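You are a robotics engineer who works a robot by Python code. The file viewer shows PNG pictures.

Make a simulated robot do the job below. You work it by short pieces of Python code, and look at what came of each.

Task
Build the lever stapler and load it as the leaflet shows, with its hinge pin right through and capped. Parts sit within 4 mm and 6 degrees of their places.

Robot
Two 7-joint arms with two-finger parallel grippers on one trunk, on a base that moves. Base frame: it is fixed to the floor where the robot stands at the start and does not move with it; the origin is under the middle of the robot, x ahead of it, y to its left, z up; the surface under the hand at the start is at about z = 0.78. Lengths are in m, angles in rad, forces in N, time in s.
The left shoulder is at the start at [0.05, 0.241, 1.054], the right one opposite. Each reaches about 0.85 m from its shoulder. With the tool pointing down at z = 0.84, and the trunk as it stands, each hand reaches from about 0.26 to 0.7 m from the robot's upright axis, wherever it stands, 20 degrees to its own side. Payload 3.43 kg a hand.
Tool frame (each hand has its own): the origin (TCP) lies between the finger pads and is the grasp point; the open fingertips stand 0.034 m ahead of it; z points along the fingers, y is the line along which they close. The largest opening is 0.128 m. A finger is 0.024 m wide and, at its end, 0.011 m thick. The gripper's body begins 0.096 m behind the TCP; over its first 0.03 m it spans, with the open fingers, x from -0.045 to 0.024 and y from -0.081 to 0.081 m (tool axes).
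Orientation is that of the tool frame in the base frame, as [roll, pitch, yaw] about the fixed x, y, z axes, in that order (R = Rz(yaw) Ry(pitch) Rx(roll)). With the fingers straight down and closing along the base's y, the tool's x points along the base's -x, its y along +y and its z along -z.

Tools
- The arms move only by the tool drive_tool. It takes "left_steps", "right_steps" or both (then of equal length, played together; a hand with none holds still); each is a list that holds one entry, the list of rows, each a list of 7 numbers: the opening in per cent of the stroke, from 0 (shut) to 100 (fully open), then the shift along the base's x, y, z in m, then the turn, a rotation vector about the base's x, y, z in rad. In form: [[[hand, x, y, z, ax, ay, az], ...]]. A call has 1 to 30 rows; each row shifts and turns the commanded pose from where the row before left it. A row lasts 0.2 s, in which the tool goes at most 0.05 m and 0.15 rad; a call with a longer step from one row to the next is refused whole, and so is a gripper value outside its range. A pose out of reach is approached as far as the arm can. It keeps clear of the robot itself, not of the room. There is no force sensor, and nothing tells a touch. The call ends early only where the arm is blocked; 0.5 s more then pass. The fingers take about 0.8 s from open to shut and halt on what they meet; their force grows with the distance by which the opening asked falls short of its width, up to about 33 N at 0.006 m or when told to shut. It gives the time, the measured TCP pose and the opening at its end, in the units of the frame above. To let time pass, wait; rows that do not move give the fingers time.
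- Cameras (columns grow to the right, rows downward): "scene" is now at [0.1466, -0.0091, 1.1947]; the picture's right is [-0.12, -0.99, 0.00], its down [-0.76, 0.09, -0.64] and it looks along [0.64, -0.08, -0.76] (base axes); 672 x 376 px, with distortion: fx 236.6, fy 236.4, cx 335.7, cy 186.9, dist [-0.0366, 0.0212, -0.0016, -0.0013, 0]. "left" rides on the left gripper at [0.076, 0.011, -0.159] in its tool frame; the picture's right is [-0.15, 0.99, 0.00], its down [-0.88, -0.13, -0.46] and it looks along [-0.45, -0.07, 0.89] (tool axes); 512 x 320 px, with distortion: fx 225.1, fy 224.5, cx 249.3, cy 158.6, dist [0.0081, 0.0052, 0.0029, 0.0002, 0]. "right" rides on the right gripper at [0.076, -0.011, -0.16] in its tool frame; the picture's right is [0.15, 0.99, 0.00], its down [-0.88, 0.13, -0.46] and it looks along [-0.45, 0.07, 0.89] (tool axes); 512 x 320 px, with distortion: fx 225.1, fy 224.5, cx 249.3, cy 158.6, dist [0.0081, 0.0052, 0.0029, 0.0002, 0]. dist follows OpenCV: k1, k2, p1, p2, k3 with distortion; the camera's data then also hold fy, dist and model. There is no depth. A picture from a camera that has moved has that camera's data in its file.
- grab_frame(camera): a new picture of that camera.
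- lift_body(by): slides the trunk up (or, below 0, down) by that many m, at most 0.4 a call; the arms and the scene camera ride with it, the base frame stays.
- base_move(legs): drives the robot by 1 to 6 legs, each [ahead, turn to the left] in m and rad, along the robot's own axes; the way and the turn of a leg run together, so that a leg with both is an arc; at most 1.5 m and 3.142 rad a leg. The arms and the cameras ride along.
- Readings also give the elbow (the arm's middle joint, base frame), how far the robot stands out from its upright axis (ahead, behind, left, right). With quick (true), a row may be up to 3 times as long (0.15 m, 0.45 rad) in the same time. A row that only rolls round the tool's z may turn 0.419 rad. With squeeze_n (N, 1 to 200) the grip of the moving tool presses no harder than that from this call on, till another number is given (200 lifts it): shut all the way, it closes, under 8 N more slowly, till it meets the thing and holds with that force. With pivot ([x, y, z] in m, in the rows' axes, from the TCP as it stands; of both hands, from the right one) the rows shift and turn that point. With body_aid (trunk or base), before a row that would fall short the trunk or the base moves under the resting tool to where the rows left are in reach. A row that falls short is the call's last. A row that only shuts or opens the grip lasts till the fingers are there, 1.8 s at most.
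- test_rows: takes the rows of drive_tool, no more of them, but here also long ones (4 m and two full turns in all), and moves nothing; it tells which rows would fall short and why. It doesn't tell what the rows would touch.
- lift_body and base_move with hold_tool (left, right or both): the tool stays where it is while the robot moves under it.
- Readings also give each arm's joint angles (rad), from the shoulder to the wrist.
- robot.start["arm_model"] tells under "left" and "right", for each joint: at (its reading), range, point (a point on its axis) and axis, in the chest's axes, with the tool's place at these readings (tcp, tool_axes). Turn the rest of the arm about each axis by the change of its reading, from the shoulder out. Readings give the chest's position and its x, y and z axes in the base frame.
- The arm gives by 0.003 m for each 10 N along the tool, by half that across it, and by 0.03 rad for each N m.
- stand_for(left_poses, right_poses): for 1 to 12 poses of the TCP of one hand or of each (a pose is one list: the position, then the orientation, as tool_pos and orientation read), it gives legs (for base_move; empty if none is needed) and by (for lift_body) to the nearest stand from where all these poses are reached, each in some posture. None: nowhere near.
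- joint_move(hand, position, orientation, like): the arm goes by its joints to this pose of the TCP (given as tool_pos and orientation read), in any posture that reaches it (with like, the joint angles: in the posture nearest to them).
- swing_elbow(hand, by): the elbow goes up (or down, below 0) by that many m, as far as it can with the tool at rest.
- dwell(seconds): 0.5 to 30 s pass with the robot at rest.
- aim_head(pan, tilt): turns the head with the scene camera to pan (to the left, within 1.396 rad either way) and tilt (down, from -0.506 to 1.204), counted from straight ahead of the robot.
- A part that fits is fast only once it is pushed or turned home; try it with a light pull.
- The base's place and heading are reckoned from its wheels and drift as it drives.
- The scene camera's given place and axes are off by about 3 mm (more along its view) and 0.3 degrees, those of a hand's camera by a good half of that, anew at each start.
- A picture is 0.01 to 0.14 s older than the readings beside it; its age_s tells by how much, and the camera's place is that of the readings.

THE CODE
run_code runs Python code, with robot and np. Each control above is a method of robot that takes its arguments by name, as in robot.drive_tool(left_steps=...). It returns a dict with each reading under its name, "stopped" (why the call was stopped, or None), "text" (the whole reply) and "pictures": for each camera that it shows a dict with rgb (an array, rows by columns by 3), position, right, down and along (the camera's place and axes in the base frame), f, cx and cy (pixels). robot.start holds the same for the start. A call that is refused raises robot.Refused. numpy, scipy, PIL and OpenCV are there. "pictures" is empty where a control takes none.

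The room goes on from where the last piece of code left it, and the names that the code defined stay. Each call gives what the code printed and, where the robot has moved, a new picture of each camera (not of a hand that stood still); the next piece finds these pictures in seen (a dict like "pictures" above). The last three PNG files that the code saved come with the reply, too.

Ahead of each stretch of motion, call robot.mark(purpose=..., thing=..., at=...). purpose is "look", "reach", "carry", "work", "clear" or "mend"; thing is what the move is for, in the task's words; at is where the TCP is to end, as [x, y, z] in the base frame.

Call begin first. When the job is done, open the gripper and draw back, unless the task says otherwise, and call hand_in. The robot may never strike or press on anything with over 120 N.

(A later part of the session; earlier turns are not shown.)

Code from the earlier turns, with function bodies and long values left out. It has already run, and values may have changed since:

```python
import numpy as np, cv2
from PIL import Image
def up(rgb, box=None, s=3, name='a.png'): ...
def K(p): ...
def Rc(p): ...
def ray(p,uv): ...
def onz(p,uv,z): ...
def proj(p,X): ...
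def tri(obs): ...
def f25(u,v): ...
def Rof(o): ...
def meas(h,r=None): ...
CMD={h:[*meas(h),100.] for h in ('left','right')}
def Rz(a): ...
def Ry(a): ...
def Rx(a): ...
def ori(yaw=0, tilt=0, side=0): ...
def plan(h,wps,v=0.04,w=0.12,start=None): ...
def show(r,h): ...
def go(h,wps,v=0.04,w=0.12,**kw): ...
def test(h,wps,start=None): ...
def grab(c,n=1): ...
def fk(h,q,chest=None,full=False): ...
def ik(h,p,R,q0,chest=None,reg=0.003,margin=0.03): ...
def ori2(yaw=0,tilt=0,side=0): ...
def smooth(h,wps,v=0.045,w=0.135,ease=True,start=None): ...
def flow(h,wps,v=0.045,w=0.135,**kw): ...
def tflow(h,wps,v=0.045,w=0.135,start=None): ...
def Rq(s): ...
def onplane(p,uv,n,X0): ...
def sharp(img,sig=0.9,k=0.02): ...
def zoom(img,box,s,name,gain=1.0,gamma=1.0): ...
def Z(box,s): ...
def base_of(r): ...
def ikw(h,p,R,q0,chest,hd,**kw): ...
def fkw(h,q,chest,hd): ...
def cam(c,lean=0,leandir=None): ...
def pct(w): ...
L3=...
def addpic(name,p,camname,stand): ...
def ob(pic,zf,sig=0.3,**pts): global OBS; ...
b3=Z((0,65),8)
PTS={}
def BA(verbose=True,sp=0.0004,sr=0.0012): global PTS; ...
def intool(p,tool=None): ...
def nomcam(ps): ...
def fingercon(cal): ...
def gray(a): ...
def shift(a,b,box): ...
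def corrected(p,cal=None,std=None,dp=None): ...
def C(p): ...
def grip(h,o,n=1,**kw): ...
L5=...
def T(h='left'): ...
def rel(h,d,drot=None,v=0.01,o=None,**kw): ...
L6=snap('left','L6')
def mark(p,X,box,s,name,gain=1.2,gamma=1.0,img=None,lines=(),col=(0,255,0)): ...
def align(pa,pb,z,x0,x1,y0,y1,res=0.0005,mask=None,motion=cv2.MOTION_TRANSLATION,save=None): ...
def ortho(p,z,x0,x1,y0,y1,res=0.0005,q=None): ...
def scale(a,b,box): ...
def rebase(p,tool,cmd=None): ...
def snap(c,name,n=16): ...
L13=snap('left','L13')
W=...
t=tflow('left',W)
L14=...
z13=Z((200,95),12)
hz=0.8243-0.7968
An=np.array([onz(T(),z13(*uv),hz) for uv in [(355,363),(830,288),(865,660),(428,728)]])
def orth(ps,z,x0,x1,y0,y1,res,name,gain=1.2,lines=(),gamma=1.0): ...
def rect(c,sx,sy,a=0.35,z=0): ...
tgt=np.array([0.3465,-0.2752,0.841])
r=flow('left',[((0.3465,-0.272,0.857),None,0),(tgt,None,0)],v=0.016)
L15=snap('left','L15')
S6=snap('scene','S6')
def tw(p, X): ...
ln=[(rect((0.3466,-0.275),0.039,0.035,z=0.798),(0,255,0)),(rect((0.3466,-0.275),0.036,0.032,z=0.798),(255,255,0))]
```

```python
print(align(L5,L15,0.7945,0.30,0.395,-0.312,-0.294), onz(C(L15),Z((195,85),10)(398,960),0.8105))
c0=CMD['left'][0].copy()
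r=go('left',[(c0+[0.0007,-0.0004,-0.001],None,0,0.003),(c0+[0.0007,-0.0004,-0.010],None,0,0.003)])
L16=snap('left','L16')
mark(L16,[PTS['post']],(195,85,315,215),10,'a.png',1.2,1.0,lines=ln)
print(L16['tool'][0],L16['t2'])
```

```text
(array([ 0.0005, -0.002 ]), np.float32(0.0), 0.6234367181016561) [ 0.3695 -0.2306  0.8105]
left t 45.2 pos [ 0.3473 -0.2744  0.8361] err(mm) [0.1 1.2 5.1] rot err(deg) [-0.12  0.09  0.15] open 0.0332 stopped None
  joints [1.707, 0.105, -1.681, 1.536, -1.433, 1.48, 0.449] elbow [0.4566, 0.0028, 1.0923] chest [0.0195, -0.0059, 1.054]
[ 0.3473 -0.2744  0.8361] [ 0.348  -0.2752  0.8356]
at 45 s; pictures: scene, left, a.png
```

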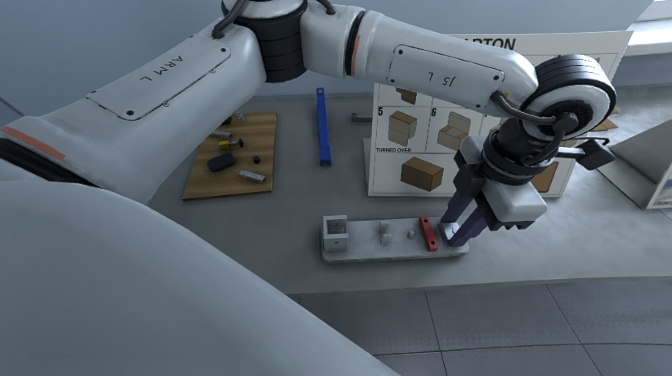

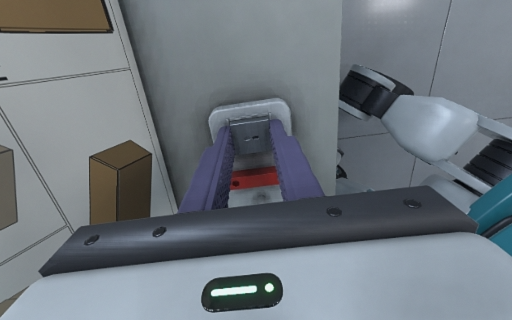

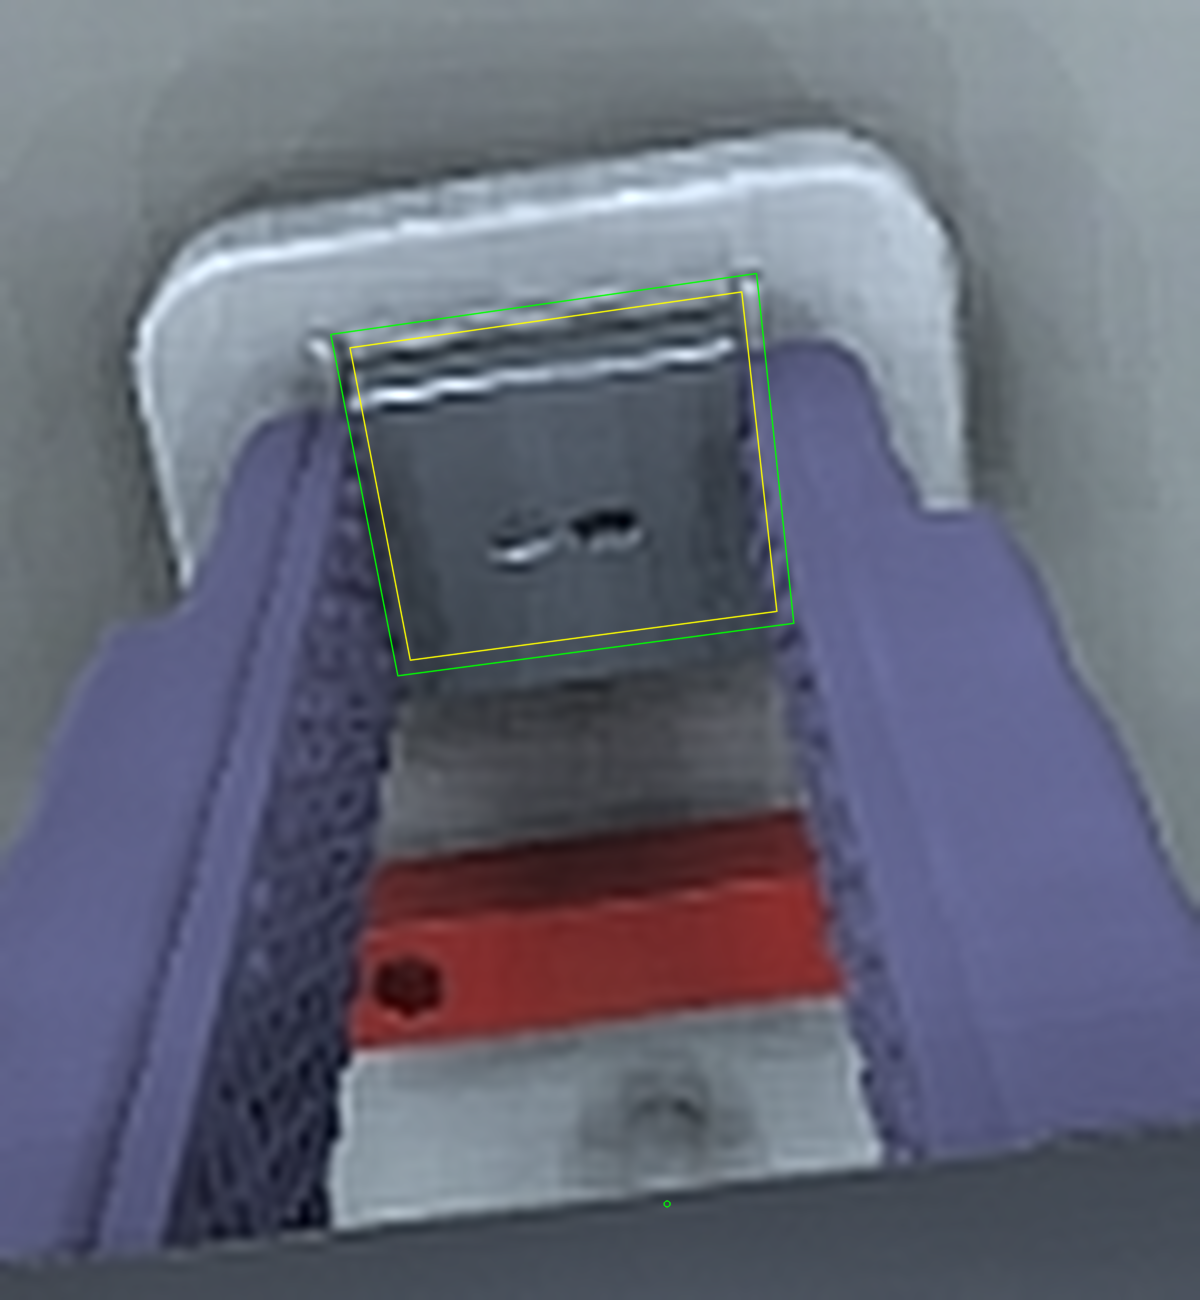

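```python
S7=snap('scene','S7',24); L16=snap('left','L16',32)
def trect(c,sx,sy,z): return np.array([[c[0]+i*sx/2,c[1]+j*sy/2,z] for i,j in [(-1,-1),(1,-1),(1,1),(-1,1),(-1,-1)]])
a=zoom(L16['sh'],(220,105,280,135),24,'a.png',1.3,1.0)
b=mark(L16,[],(220,105,280,135),24,'a.png',1.3,1.0,lines=[(tw(L16,trect((0.0001,0.0002),0.030,0.034,0.0275)),(255,0,0)),(tw(L16,trect((0.0001,0.0002),0.030,0.034,0.0375)),(0,255,255))])
Image.fromarray(np.vstack([a,b])).save('a.png')
zoom(S7['sh'],(428,212,472,254),24,'b.png',1.6,0.9)
```

```text
at 45 s; pictures: a.png, b.png
```

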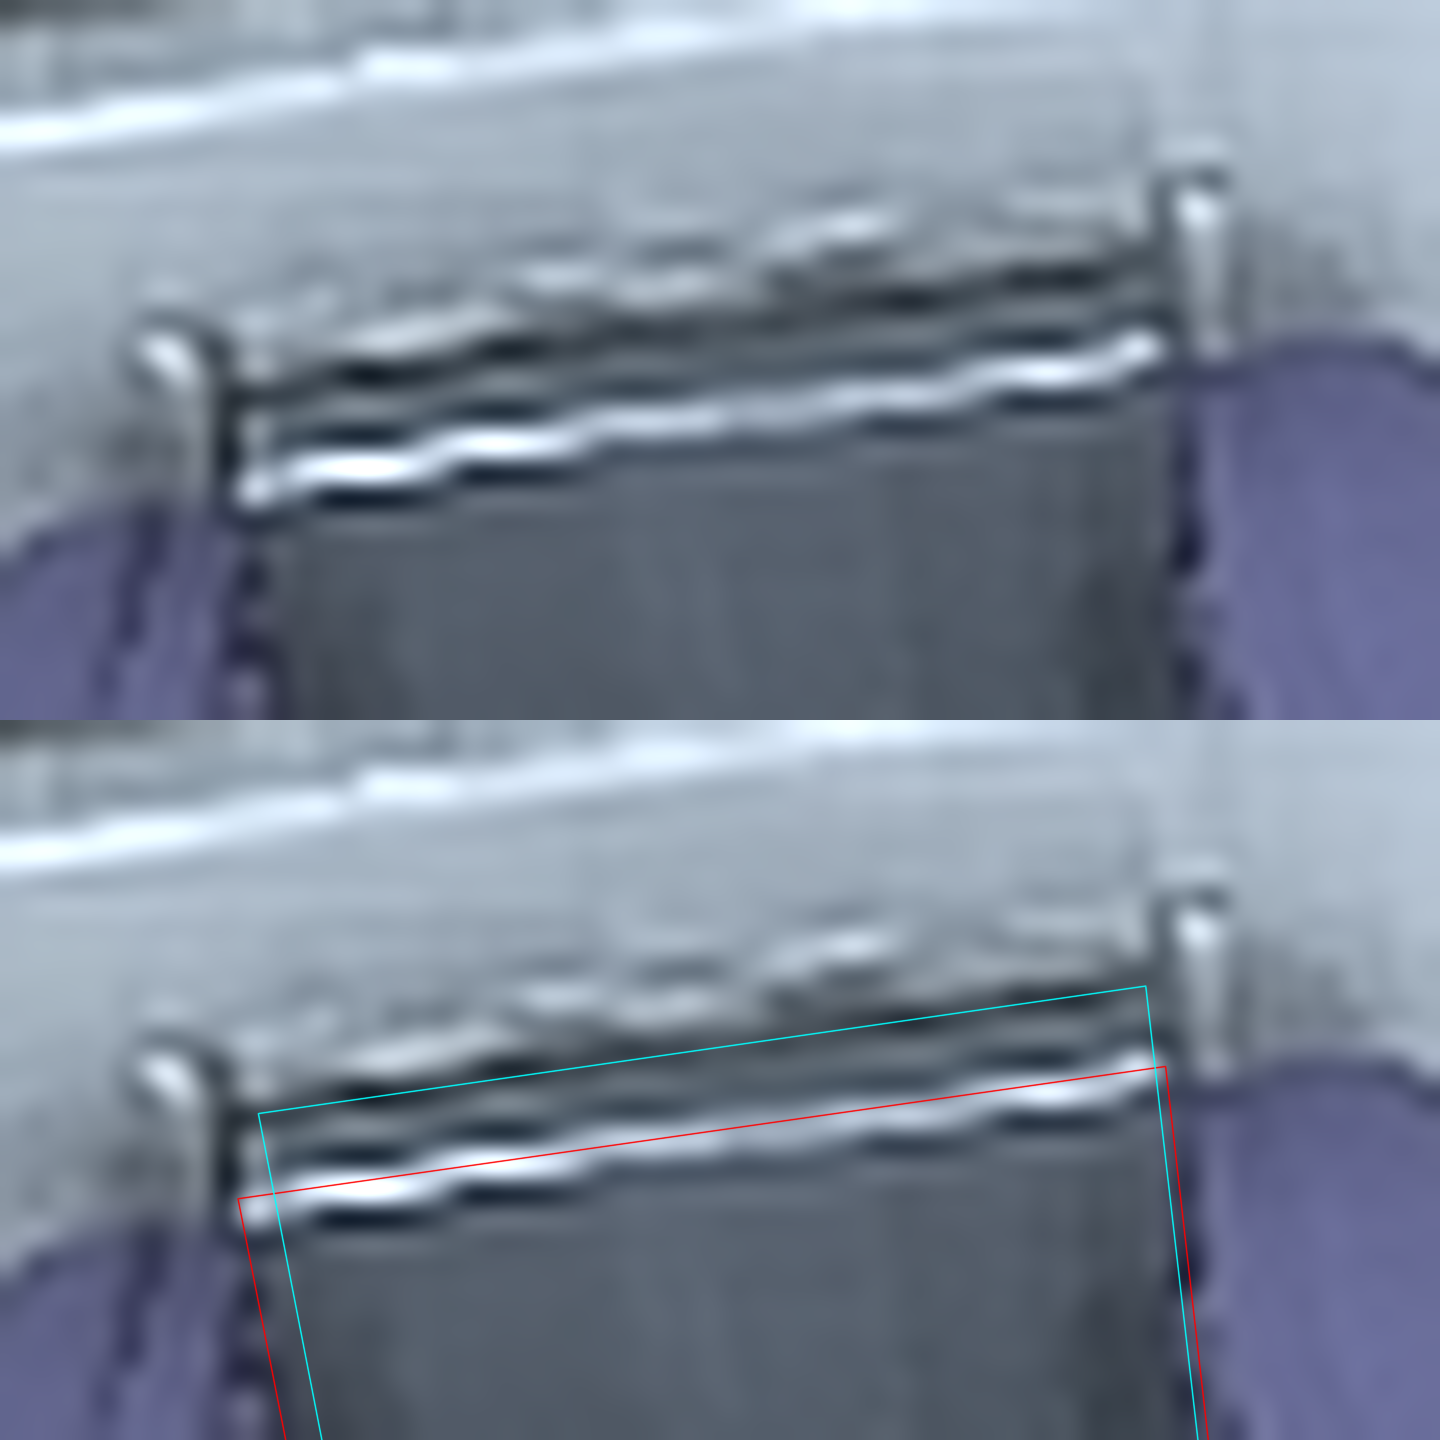

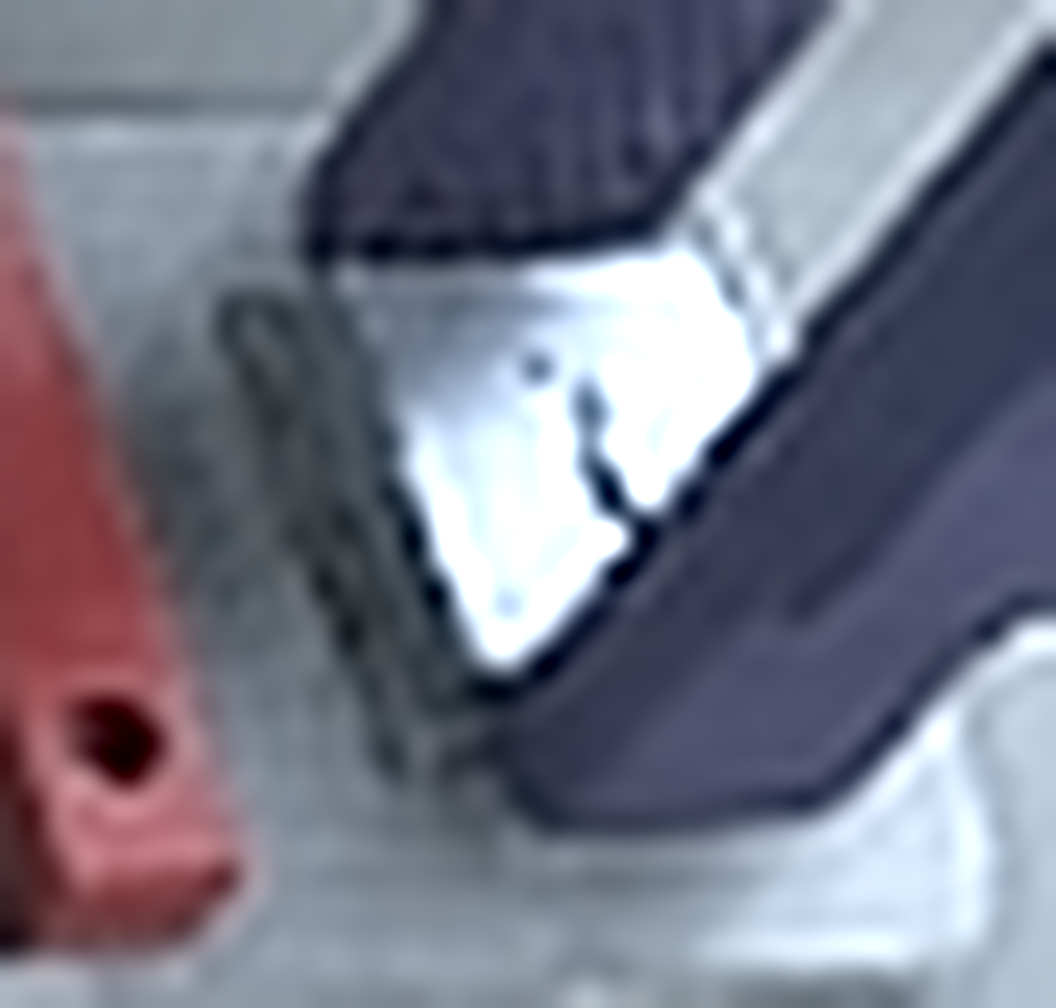

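```python
robot.mark(purpose="clear", thing="anvil", at=[0.347,-0.275,0.875])
c0=CMD['left'][0].copy()
r=go('left',[((c0[0],c0[1],0.8365),None,pct(0.046),0.006),(None,None,None),((c0[0],c0[1]+0.003,0.87),None,None,0.02)])
L17=snap('left','L17'); S8=snap('scene','S8')
mark(L17,[PTS['post']],(195,75,315,205),10,'a.png',1.2,1.0)
zoom(S8['sh'],(410,195,490,265),14,'b.png',1.3,1.0)
```

```text
left t 46.4 pos [ 0.3466 -0.2721  0.8682] err(mm) [-0.6  0.5 -1.8] rot err(deg) [-0.11 -0.09 -0.19] open 0.0461 stopped None
  joints [1.759, 0.112, -1.634, 1.536, -1.384, 1.534, 0.442] elbow [0.4557, 0.0091, 1.1125] chest [0.0199, -0.0064, 1.0537]
at 46 s; pictures: scene, left, a.png, b.png
```

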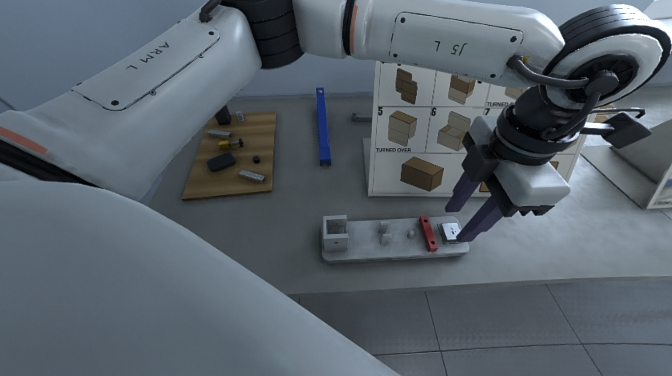

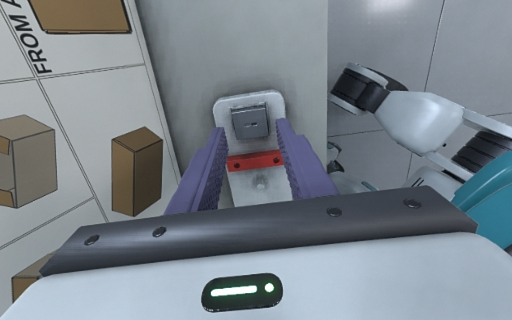

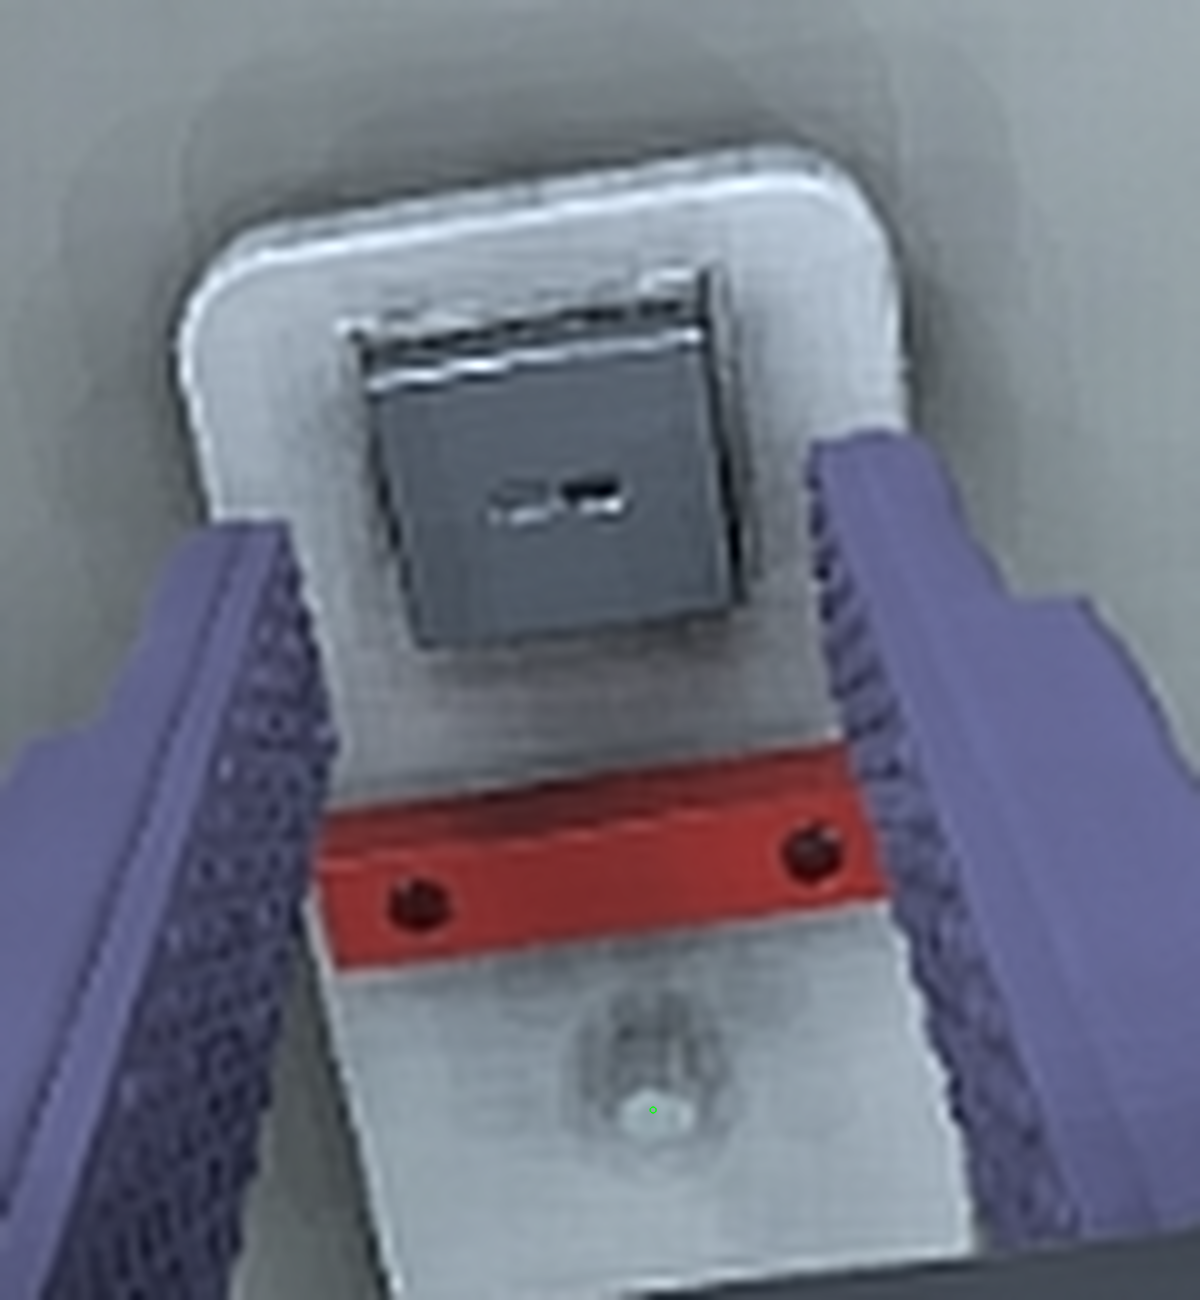

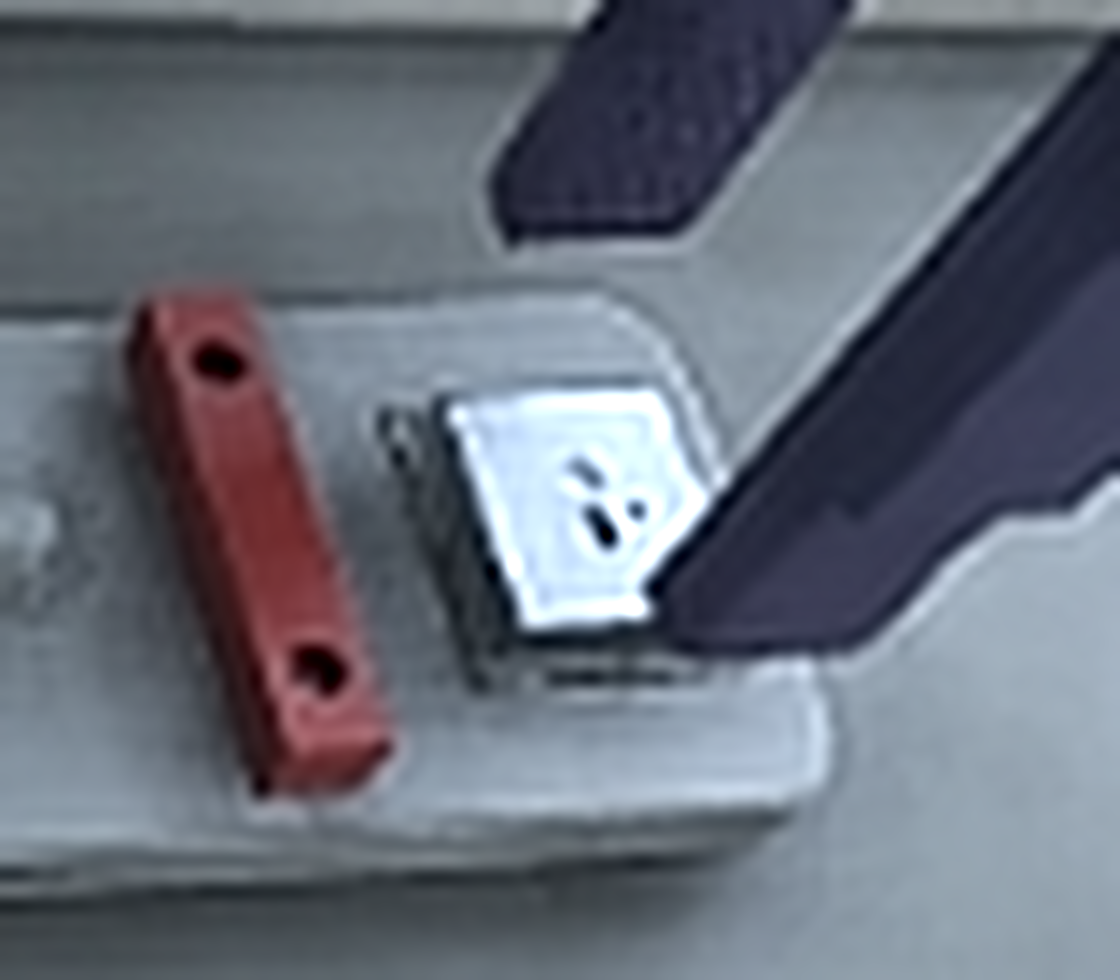

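```python
a17=Z((195,75),10); b8=Z((410,195),14)
for n,(u,v) in dict(anF=((416,650),(445,400)),anN=((738,608),(520,634)),anF2=((365,385),(660,388)),rF=((420,903),(218,360)),rN=((812,853),(318,670))).items():
    print(n,*tri([(C(L17),a17(*u)),(C(S8),b8(*v))]))
ps=np.array([0.7337,0.1897,0.872])
W=[((0.36,-0.16,0.915),cam(-92),pct(0.046)),((0.51,0.05,0.93),cam(-95),pct(0.03)),((0.70,0.165,0.90),cam(-97),pct(0.03)),(ps,cam(-97),pct(0.03))]
print('holder',[onz(C(L3),b3(*uv),0.786) for uv in [(715,818),(820,965)]],onplane(C(L3),b3(443,1022),(0,1,0),PTS['hb']))
t=tflow('left',W)
```

```text
anF [ 0.3639 -0.2596  0.808 ] [array([ 0.59, -0.42]), array([-0.24, -0.36])]
anN [ 0.3299 -0.2589  0.8072] [array([ 0.25, -0.18]), array([-0.12, -0.15])]
anF2 [ 0.3639 -0.2888  0.8084] [array([ 0.66, -0.48]), array([-0.28, -0.37])]
rF [ 0.3692 -0.23    0.8105] [array([-0.12,  0.08]), array([0.04, 0.08])]
rN [ 0.325  -0.2301  0.8103] [array([ 0.22, -0.16]), array([-0.11, -0.15])]
holder [array([0.7154, 0.219 , 0.786 ]), array([0.7131, 0.2481, 0.786 ])] [0.7155 0.2185 0.8408]
16 rows
every row is in reach
at 46 s; pictures: scene
```

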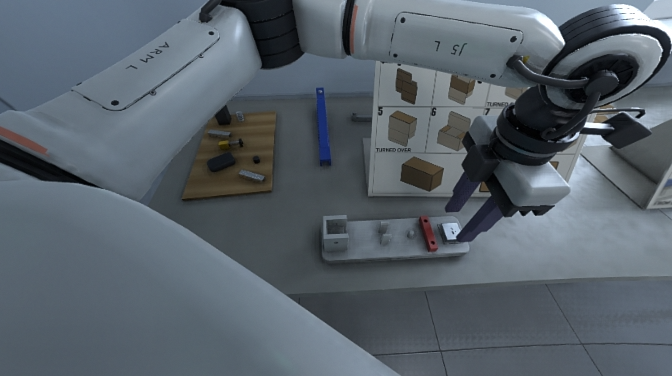

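```python
robot.mark(purpose="reach", thing="spring", at=[0.7337,0.1897,0.829])
r=flow('left',W)
L18=snap('left','L18')
mark(L18,[PTS['spr'],PTS['hb']],(180,70,330,215),8,'a.png',1.5,0.85)
```

```text
left t 50.2 pos [0.7331 0.1892 0.8691] err(mm) [-0.6 -0.5 -2.9] rot err(deg) [0.15 0.25 0.11] open 0.0302 stopped None
  joints [1.728, 1.173, -1.625, 1.098, -1.559, 1.684, -1.173] elbow [0.466, 0.3182, 1.0744] chest [0.0181, -0.0066, 1.054]
at 50 s; pictures: scene, left, a.png
```

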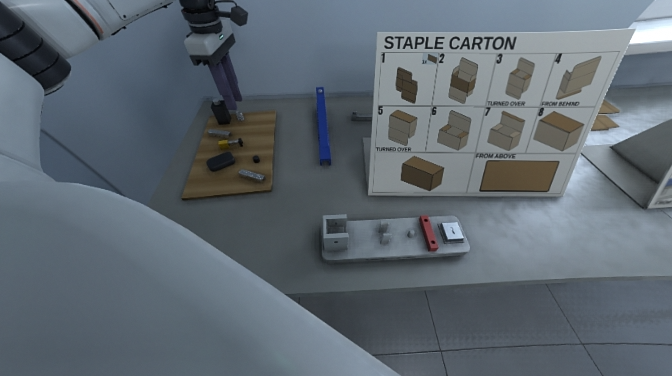

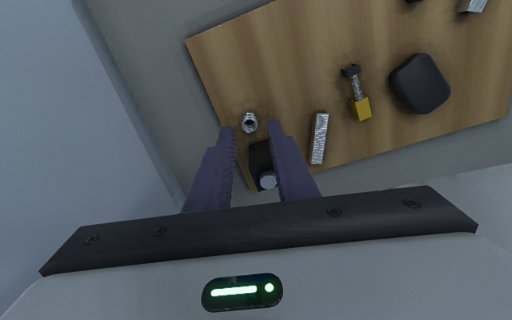

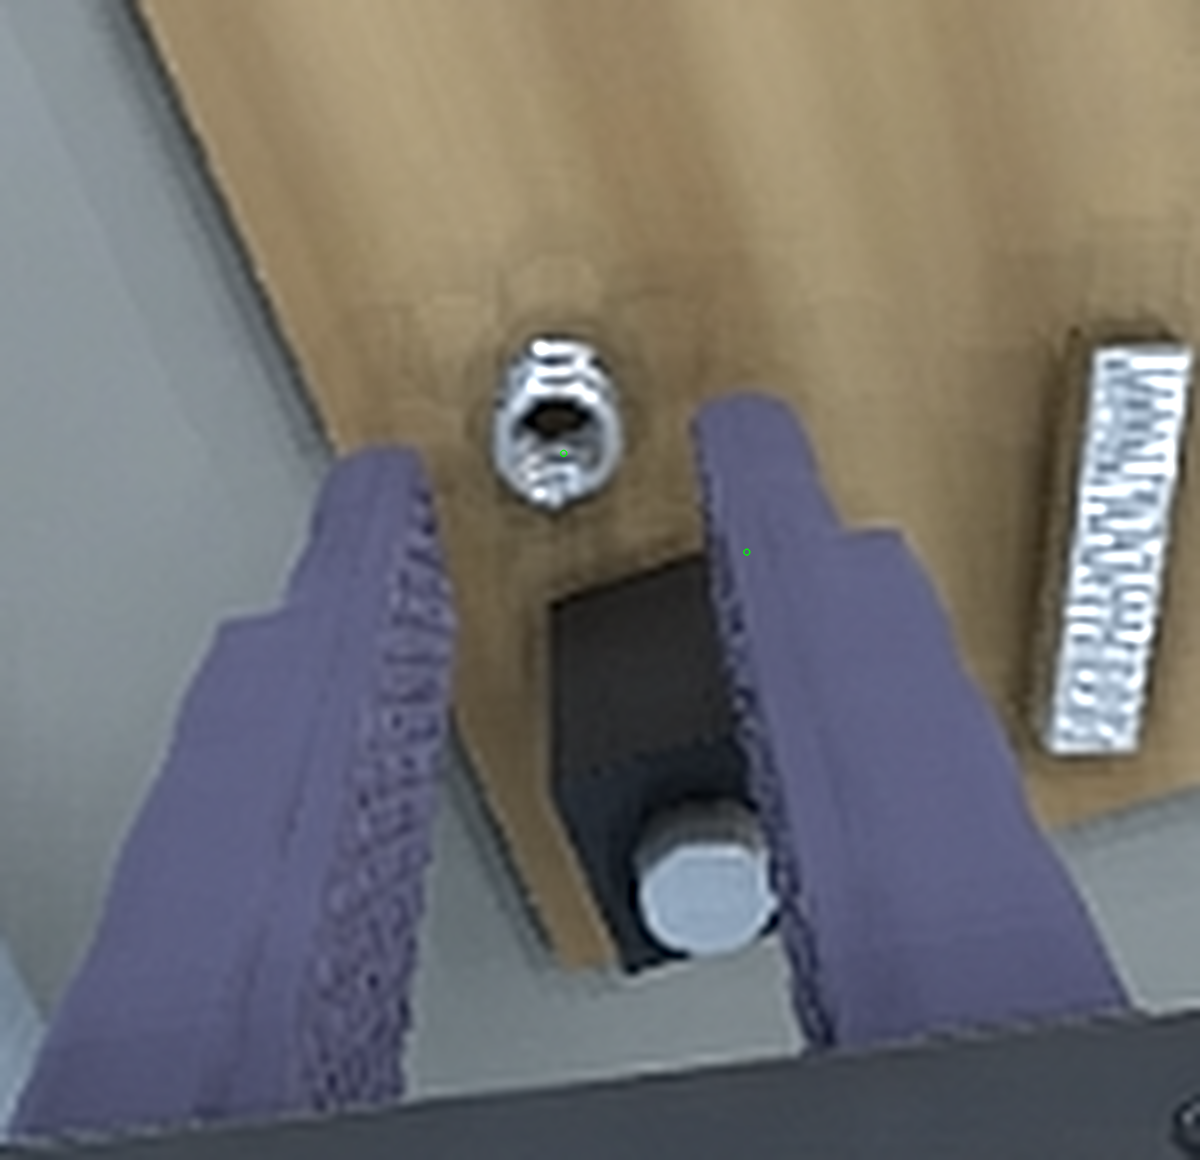

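```python
a18=Z((180,70),8)
ob('L18',a18,spr=(557,440),pinh=(707,897),s2a=(1193,345),s2b=(1095,347),s2c=(1048,755),s2d=(1135,755),sig=0.3)
ob('L3',b3,pinh=(348,1193),s2c=(1010,1028),s2d=(1090,1032),sig=0.3)
print(onz(C(L18),a18(557,440),0.809), tri([(C(L18),a18(707,897)),(C(L3),b3(348,1193))]))
r=go('left',[((0.7340,0.1887,0.85),None,None,0.012),((0.7340,0.1887,0.830),None,None,0.01)])
L19=snap('left','L19')
mark(L19,[PTS['spr'],PTS['hb']],(210,95,300,185),12,'a.png',1.5,0.85)
zoom(L18['sh'],(300,50,460,170),9,'b.png',1.5,0.85)
```

```text
[0.734  0.1877 0.809 ] (array([0.7283, 0.2333, 0.8526]), [array([0.19, 0.94]), array([-0.02, -0.88])])
left t 51.4 pos [0.7344 0.1885 0.831 ] err(mm) [ 0.4 -0.2  1. ] rot err(deg) [0.13 0.13 0.11] open 0.0302 stopped None
  joints [1.641, 1.178, -1.635, 1.108, -1.548, 1.587, -1.166] elbow [0.4634, 0.3204, 1.0635] chest [0.018, -0.0066, 1.054]
at 51 s; pictures: scene, left, a.png, b.png
```

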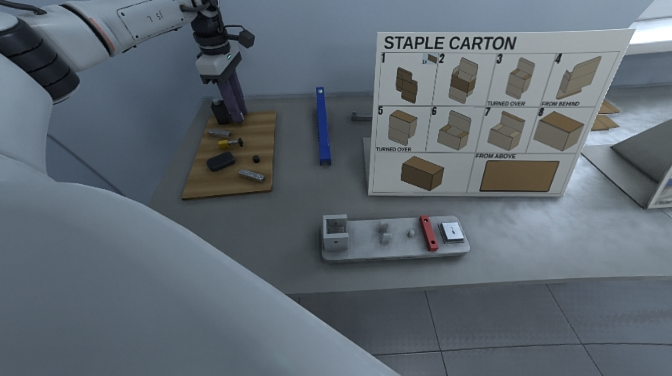

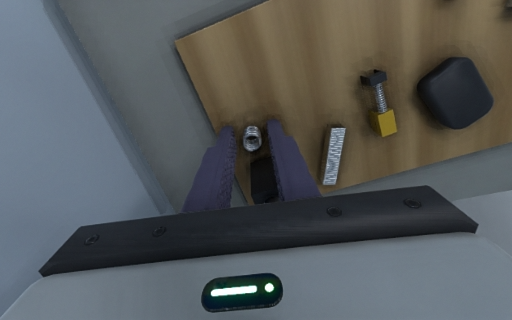

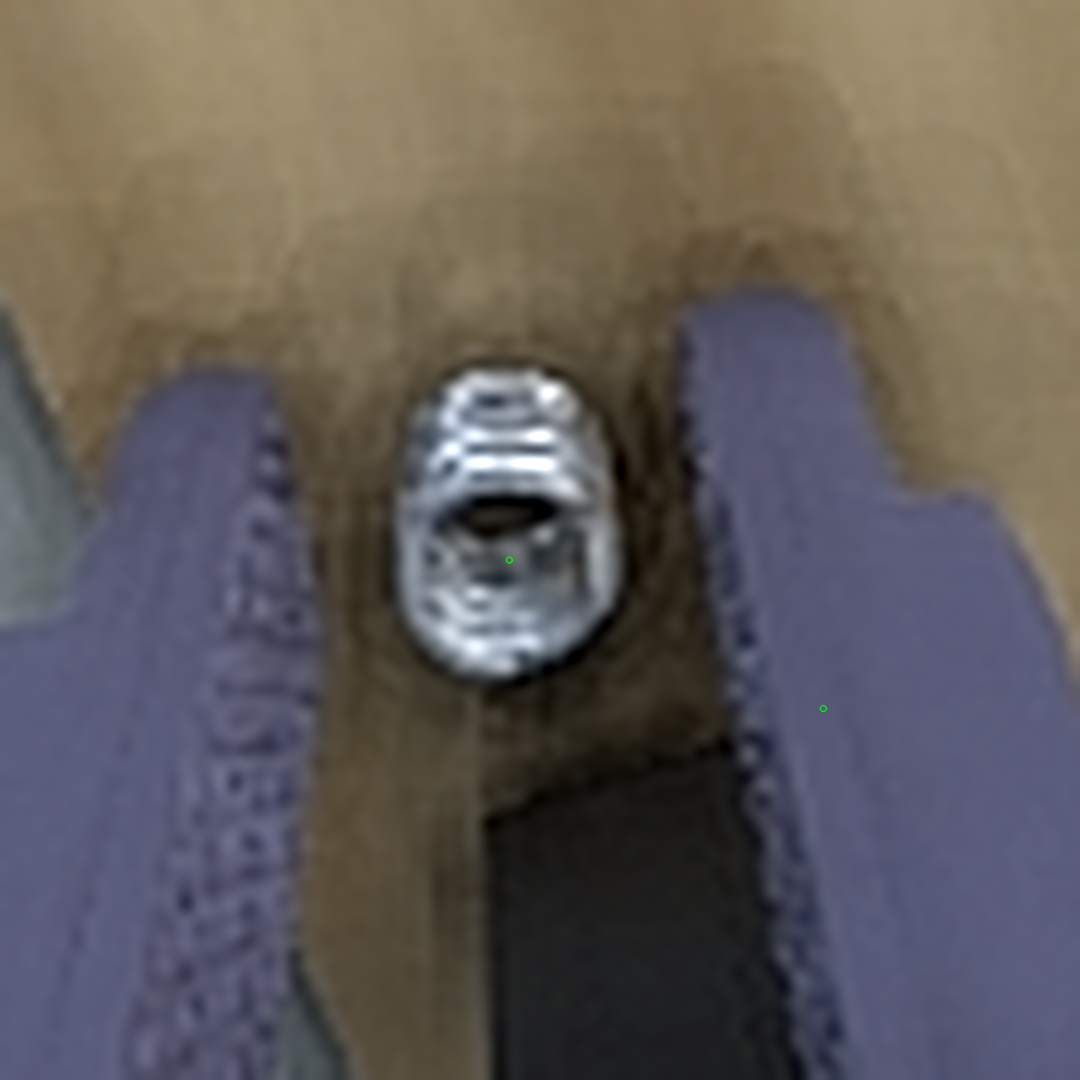

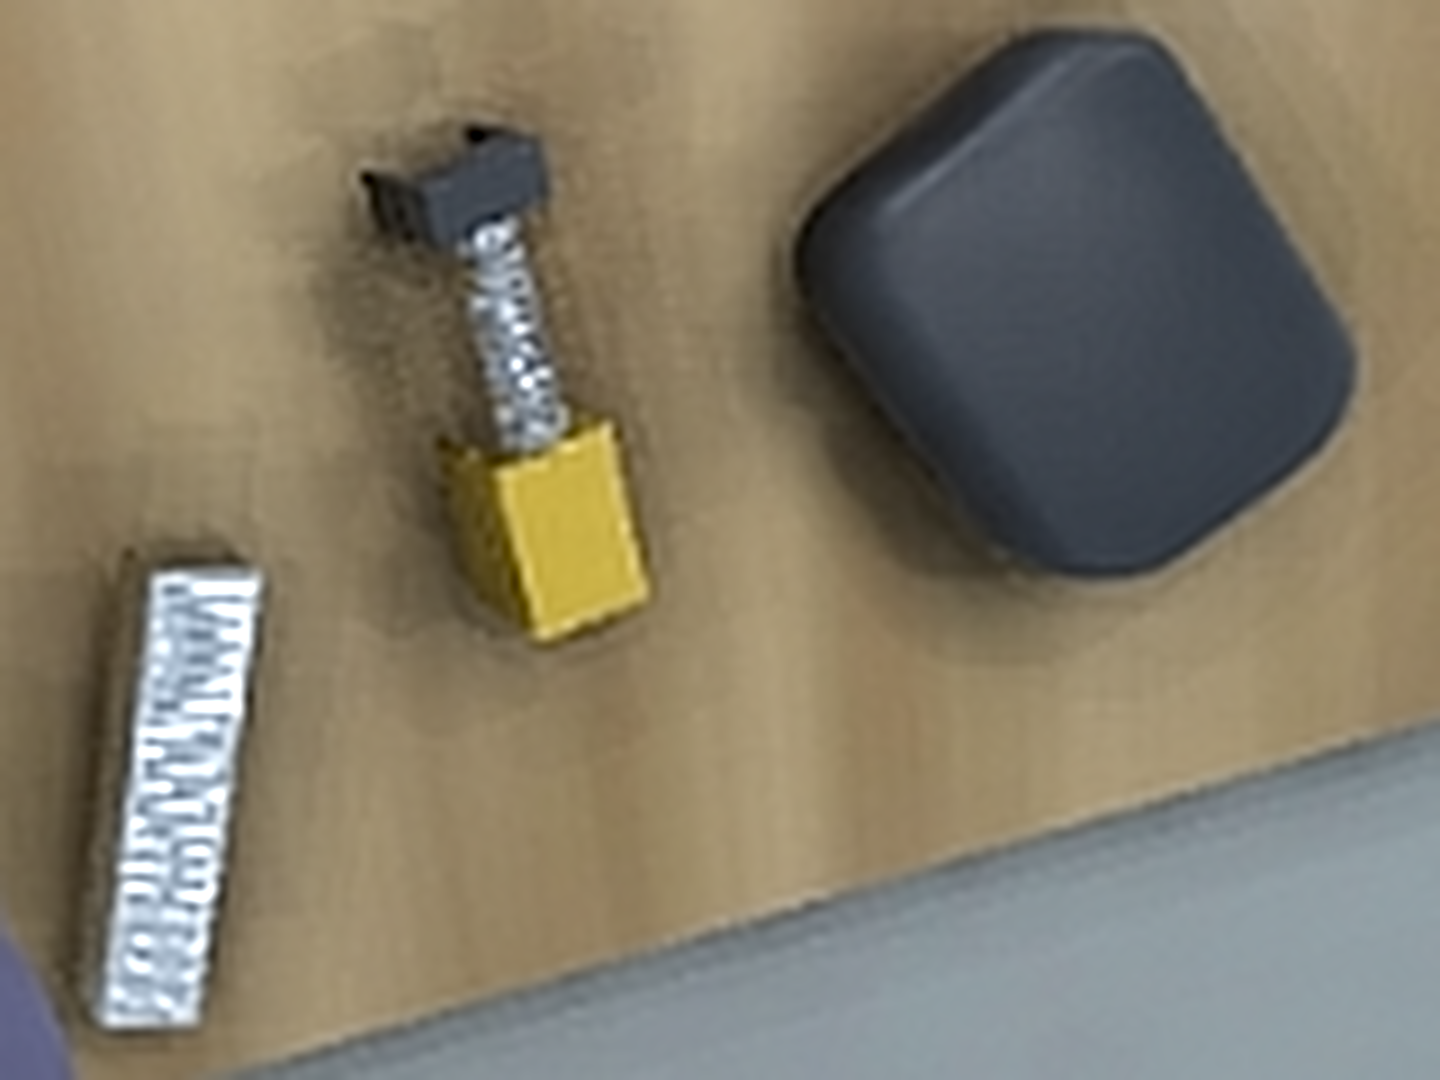

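```python
b18=Z((300,50),9)
ob('L18',b18,y1=(652,597),y2=(612,423),y3=(495,465),y4=(537,645),sig=0.3)
r=grip('left',0,squeeze_n=20)
L20=snap('left','L20')
zoom(L20['sh'],(225,110,280,165),16,'b.png',1.3,0.9)
W=[((0.733,0.186,0.875),None,0),((0.52,0.07,0.93),cam(-93),0),((0.375,-0.09,0.925),cam(-89.65),0),((0.3468,-0.183,0.885),cam(-89.65),0)]
t=tflow('left',W)
if 'every row' in t['text'] and 0.01<r['left_opening']<0.02:
    robot.mark(purpose="carry", thing="spring", at=[0.3468,-0.199,0.842])
    r=flow('left',W)
    L21=snap('left','L21')
    mark(L21,[PTS[k] for k in ('post','pegN','pegF')],(195,50,315,190),9,'a.png',1.2,1.0)
```

```text
left t 52.7 pos [0.7344 0.1885 0.8308] err(mm) [ 0.4 -0.2  0.8] rot err(deg) [0.13 0.13 0.11] open 0.0165 stopped None
  joints [1.641, 1.178, -1.635, 1.108, -1.548, 1.587, -1.166] elbow [0.4634, 0.3204, 1.0635] chest [0.0181, -0.0066, 1.054]
15 rows
every row is in reach
left t 56.1 pos [ 0.3479 -0.18    0.8809] err(mm) [ 1.1  3.  -4.1] rot err(deg) [-0.06  0.21 -0.36] open 0.0165 stopped None
  joints [1.798, 0.38, -1.606, 1.915, -1.353, 1.543, 0.552] elbow [0.4877, 0.0841, 1.1234] chest [0.0185, -0.0047, 1.0556]
at 56 s; pictures: scene, left, b.png, a.png
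```

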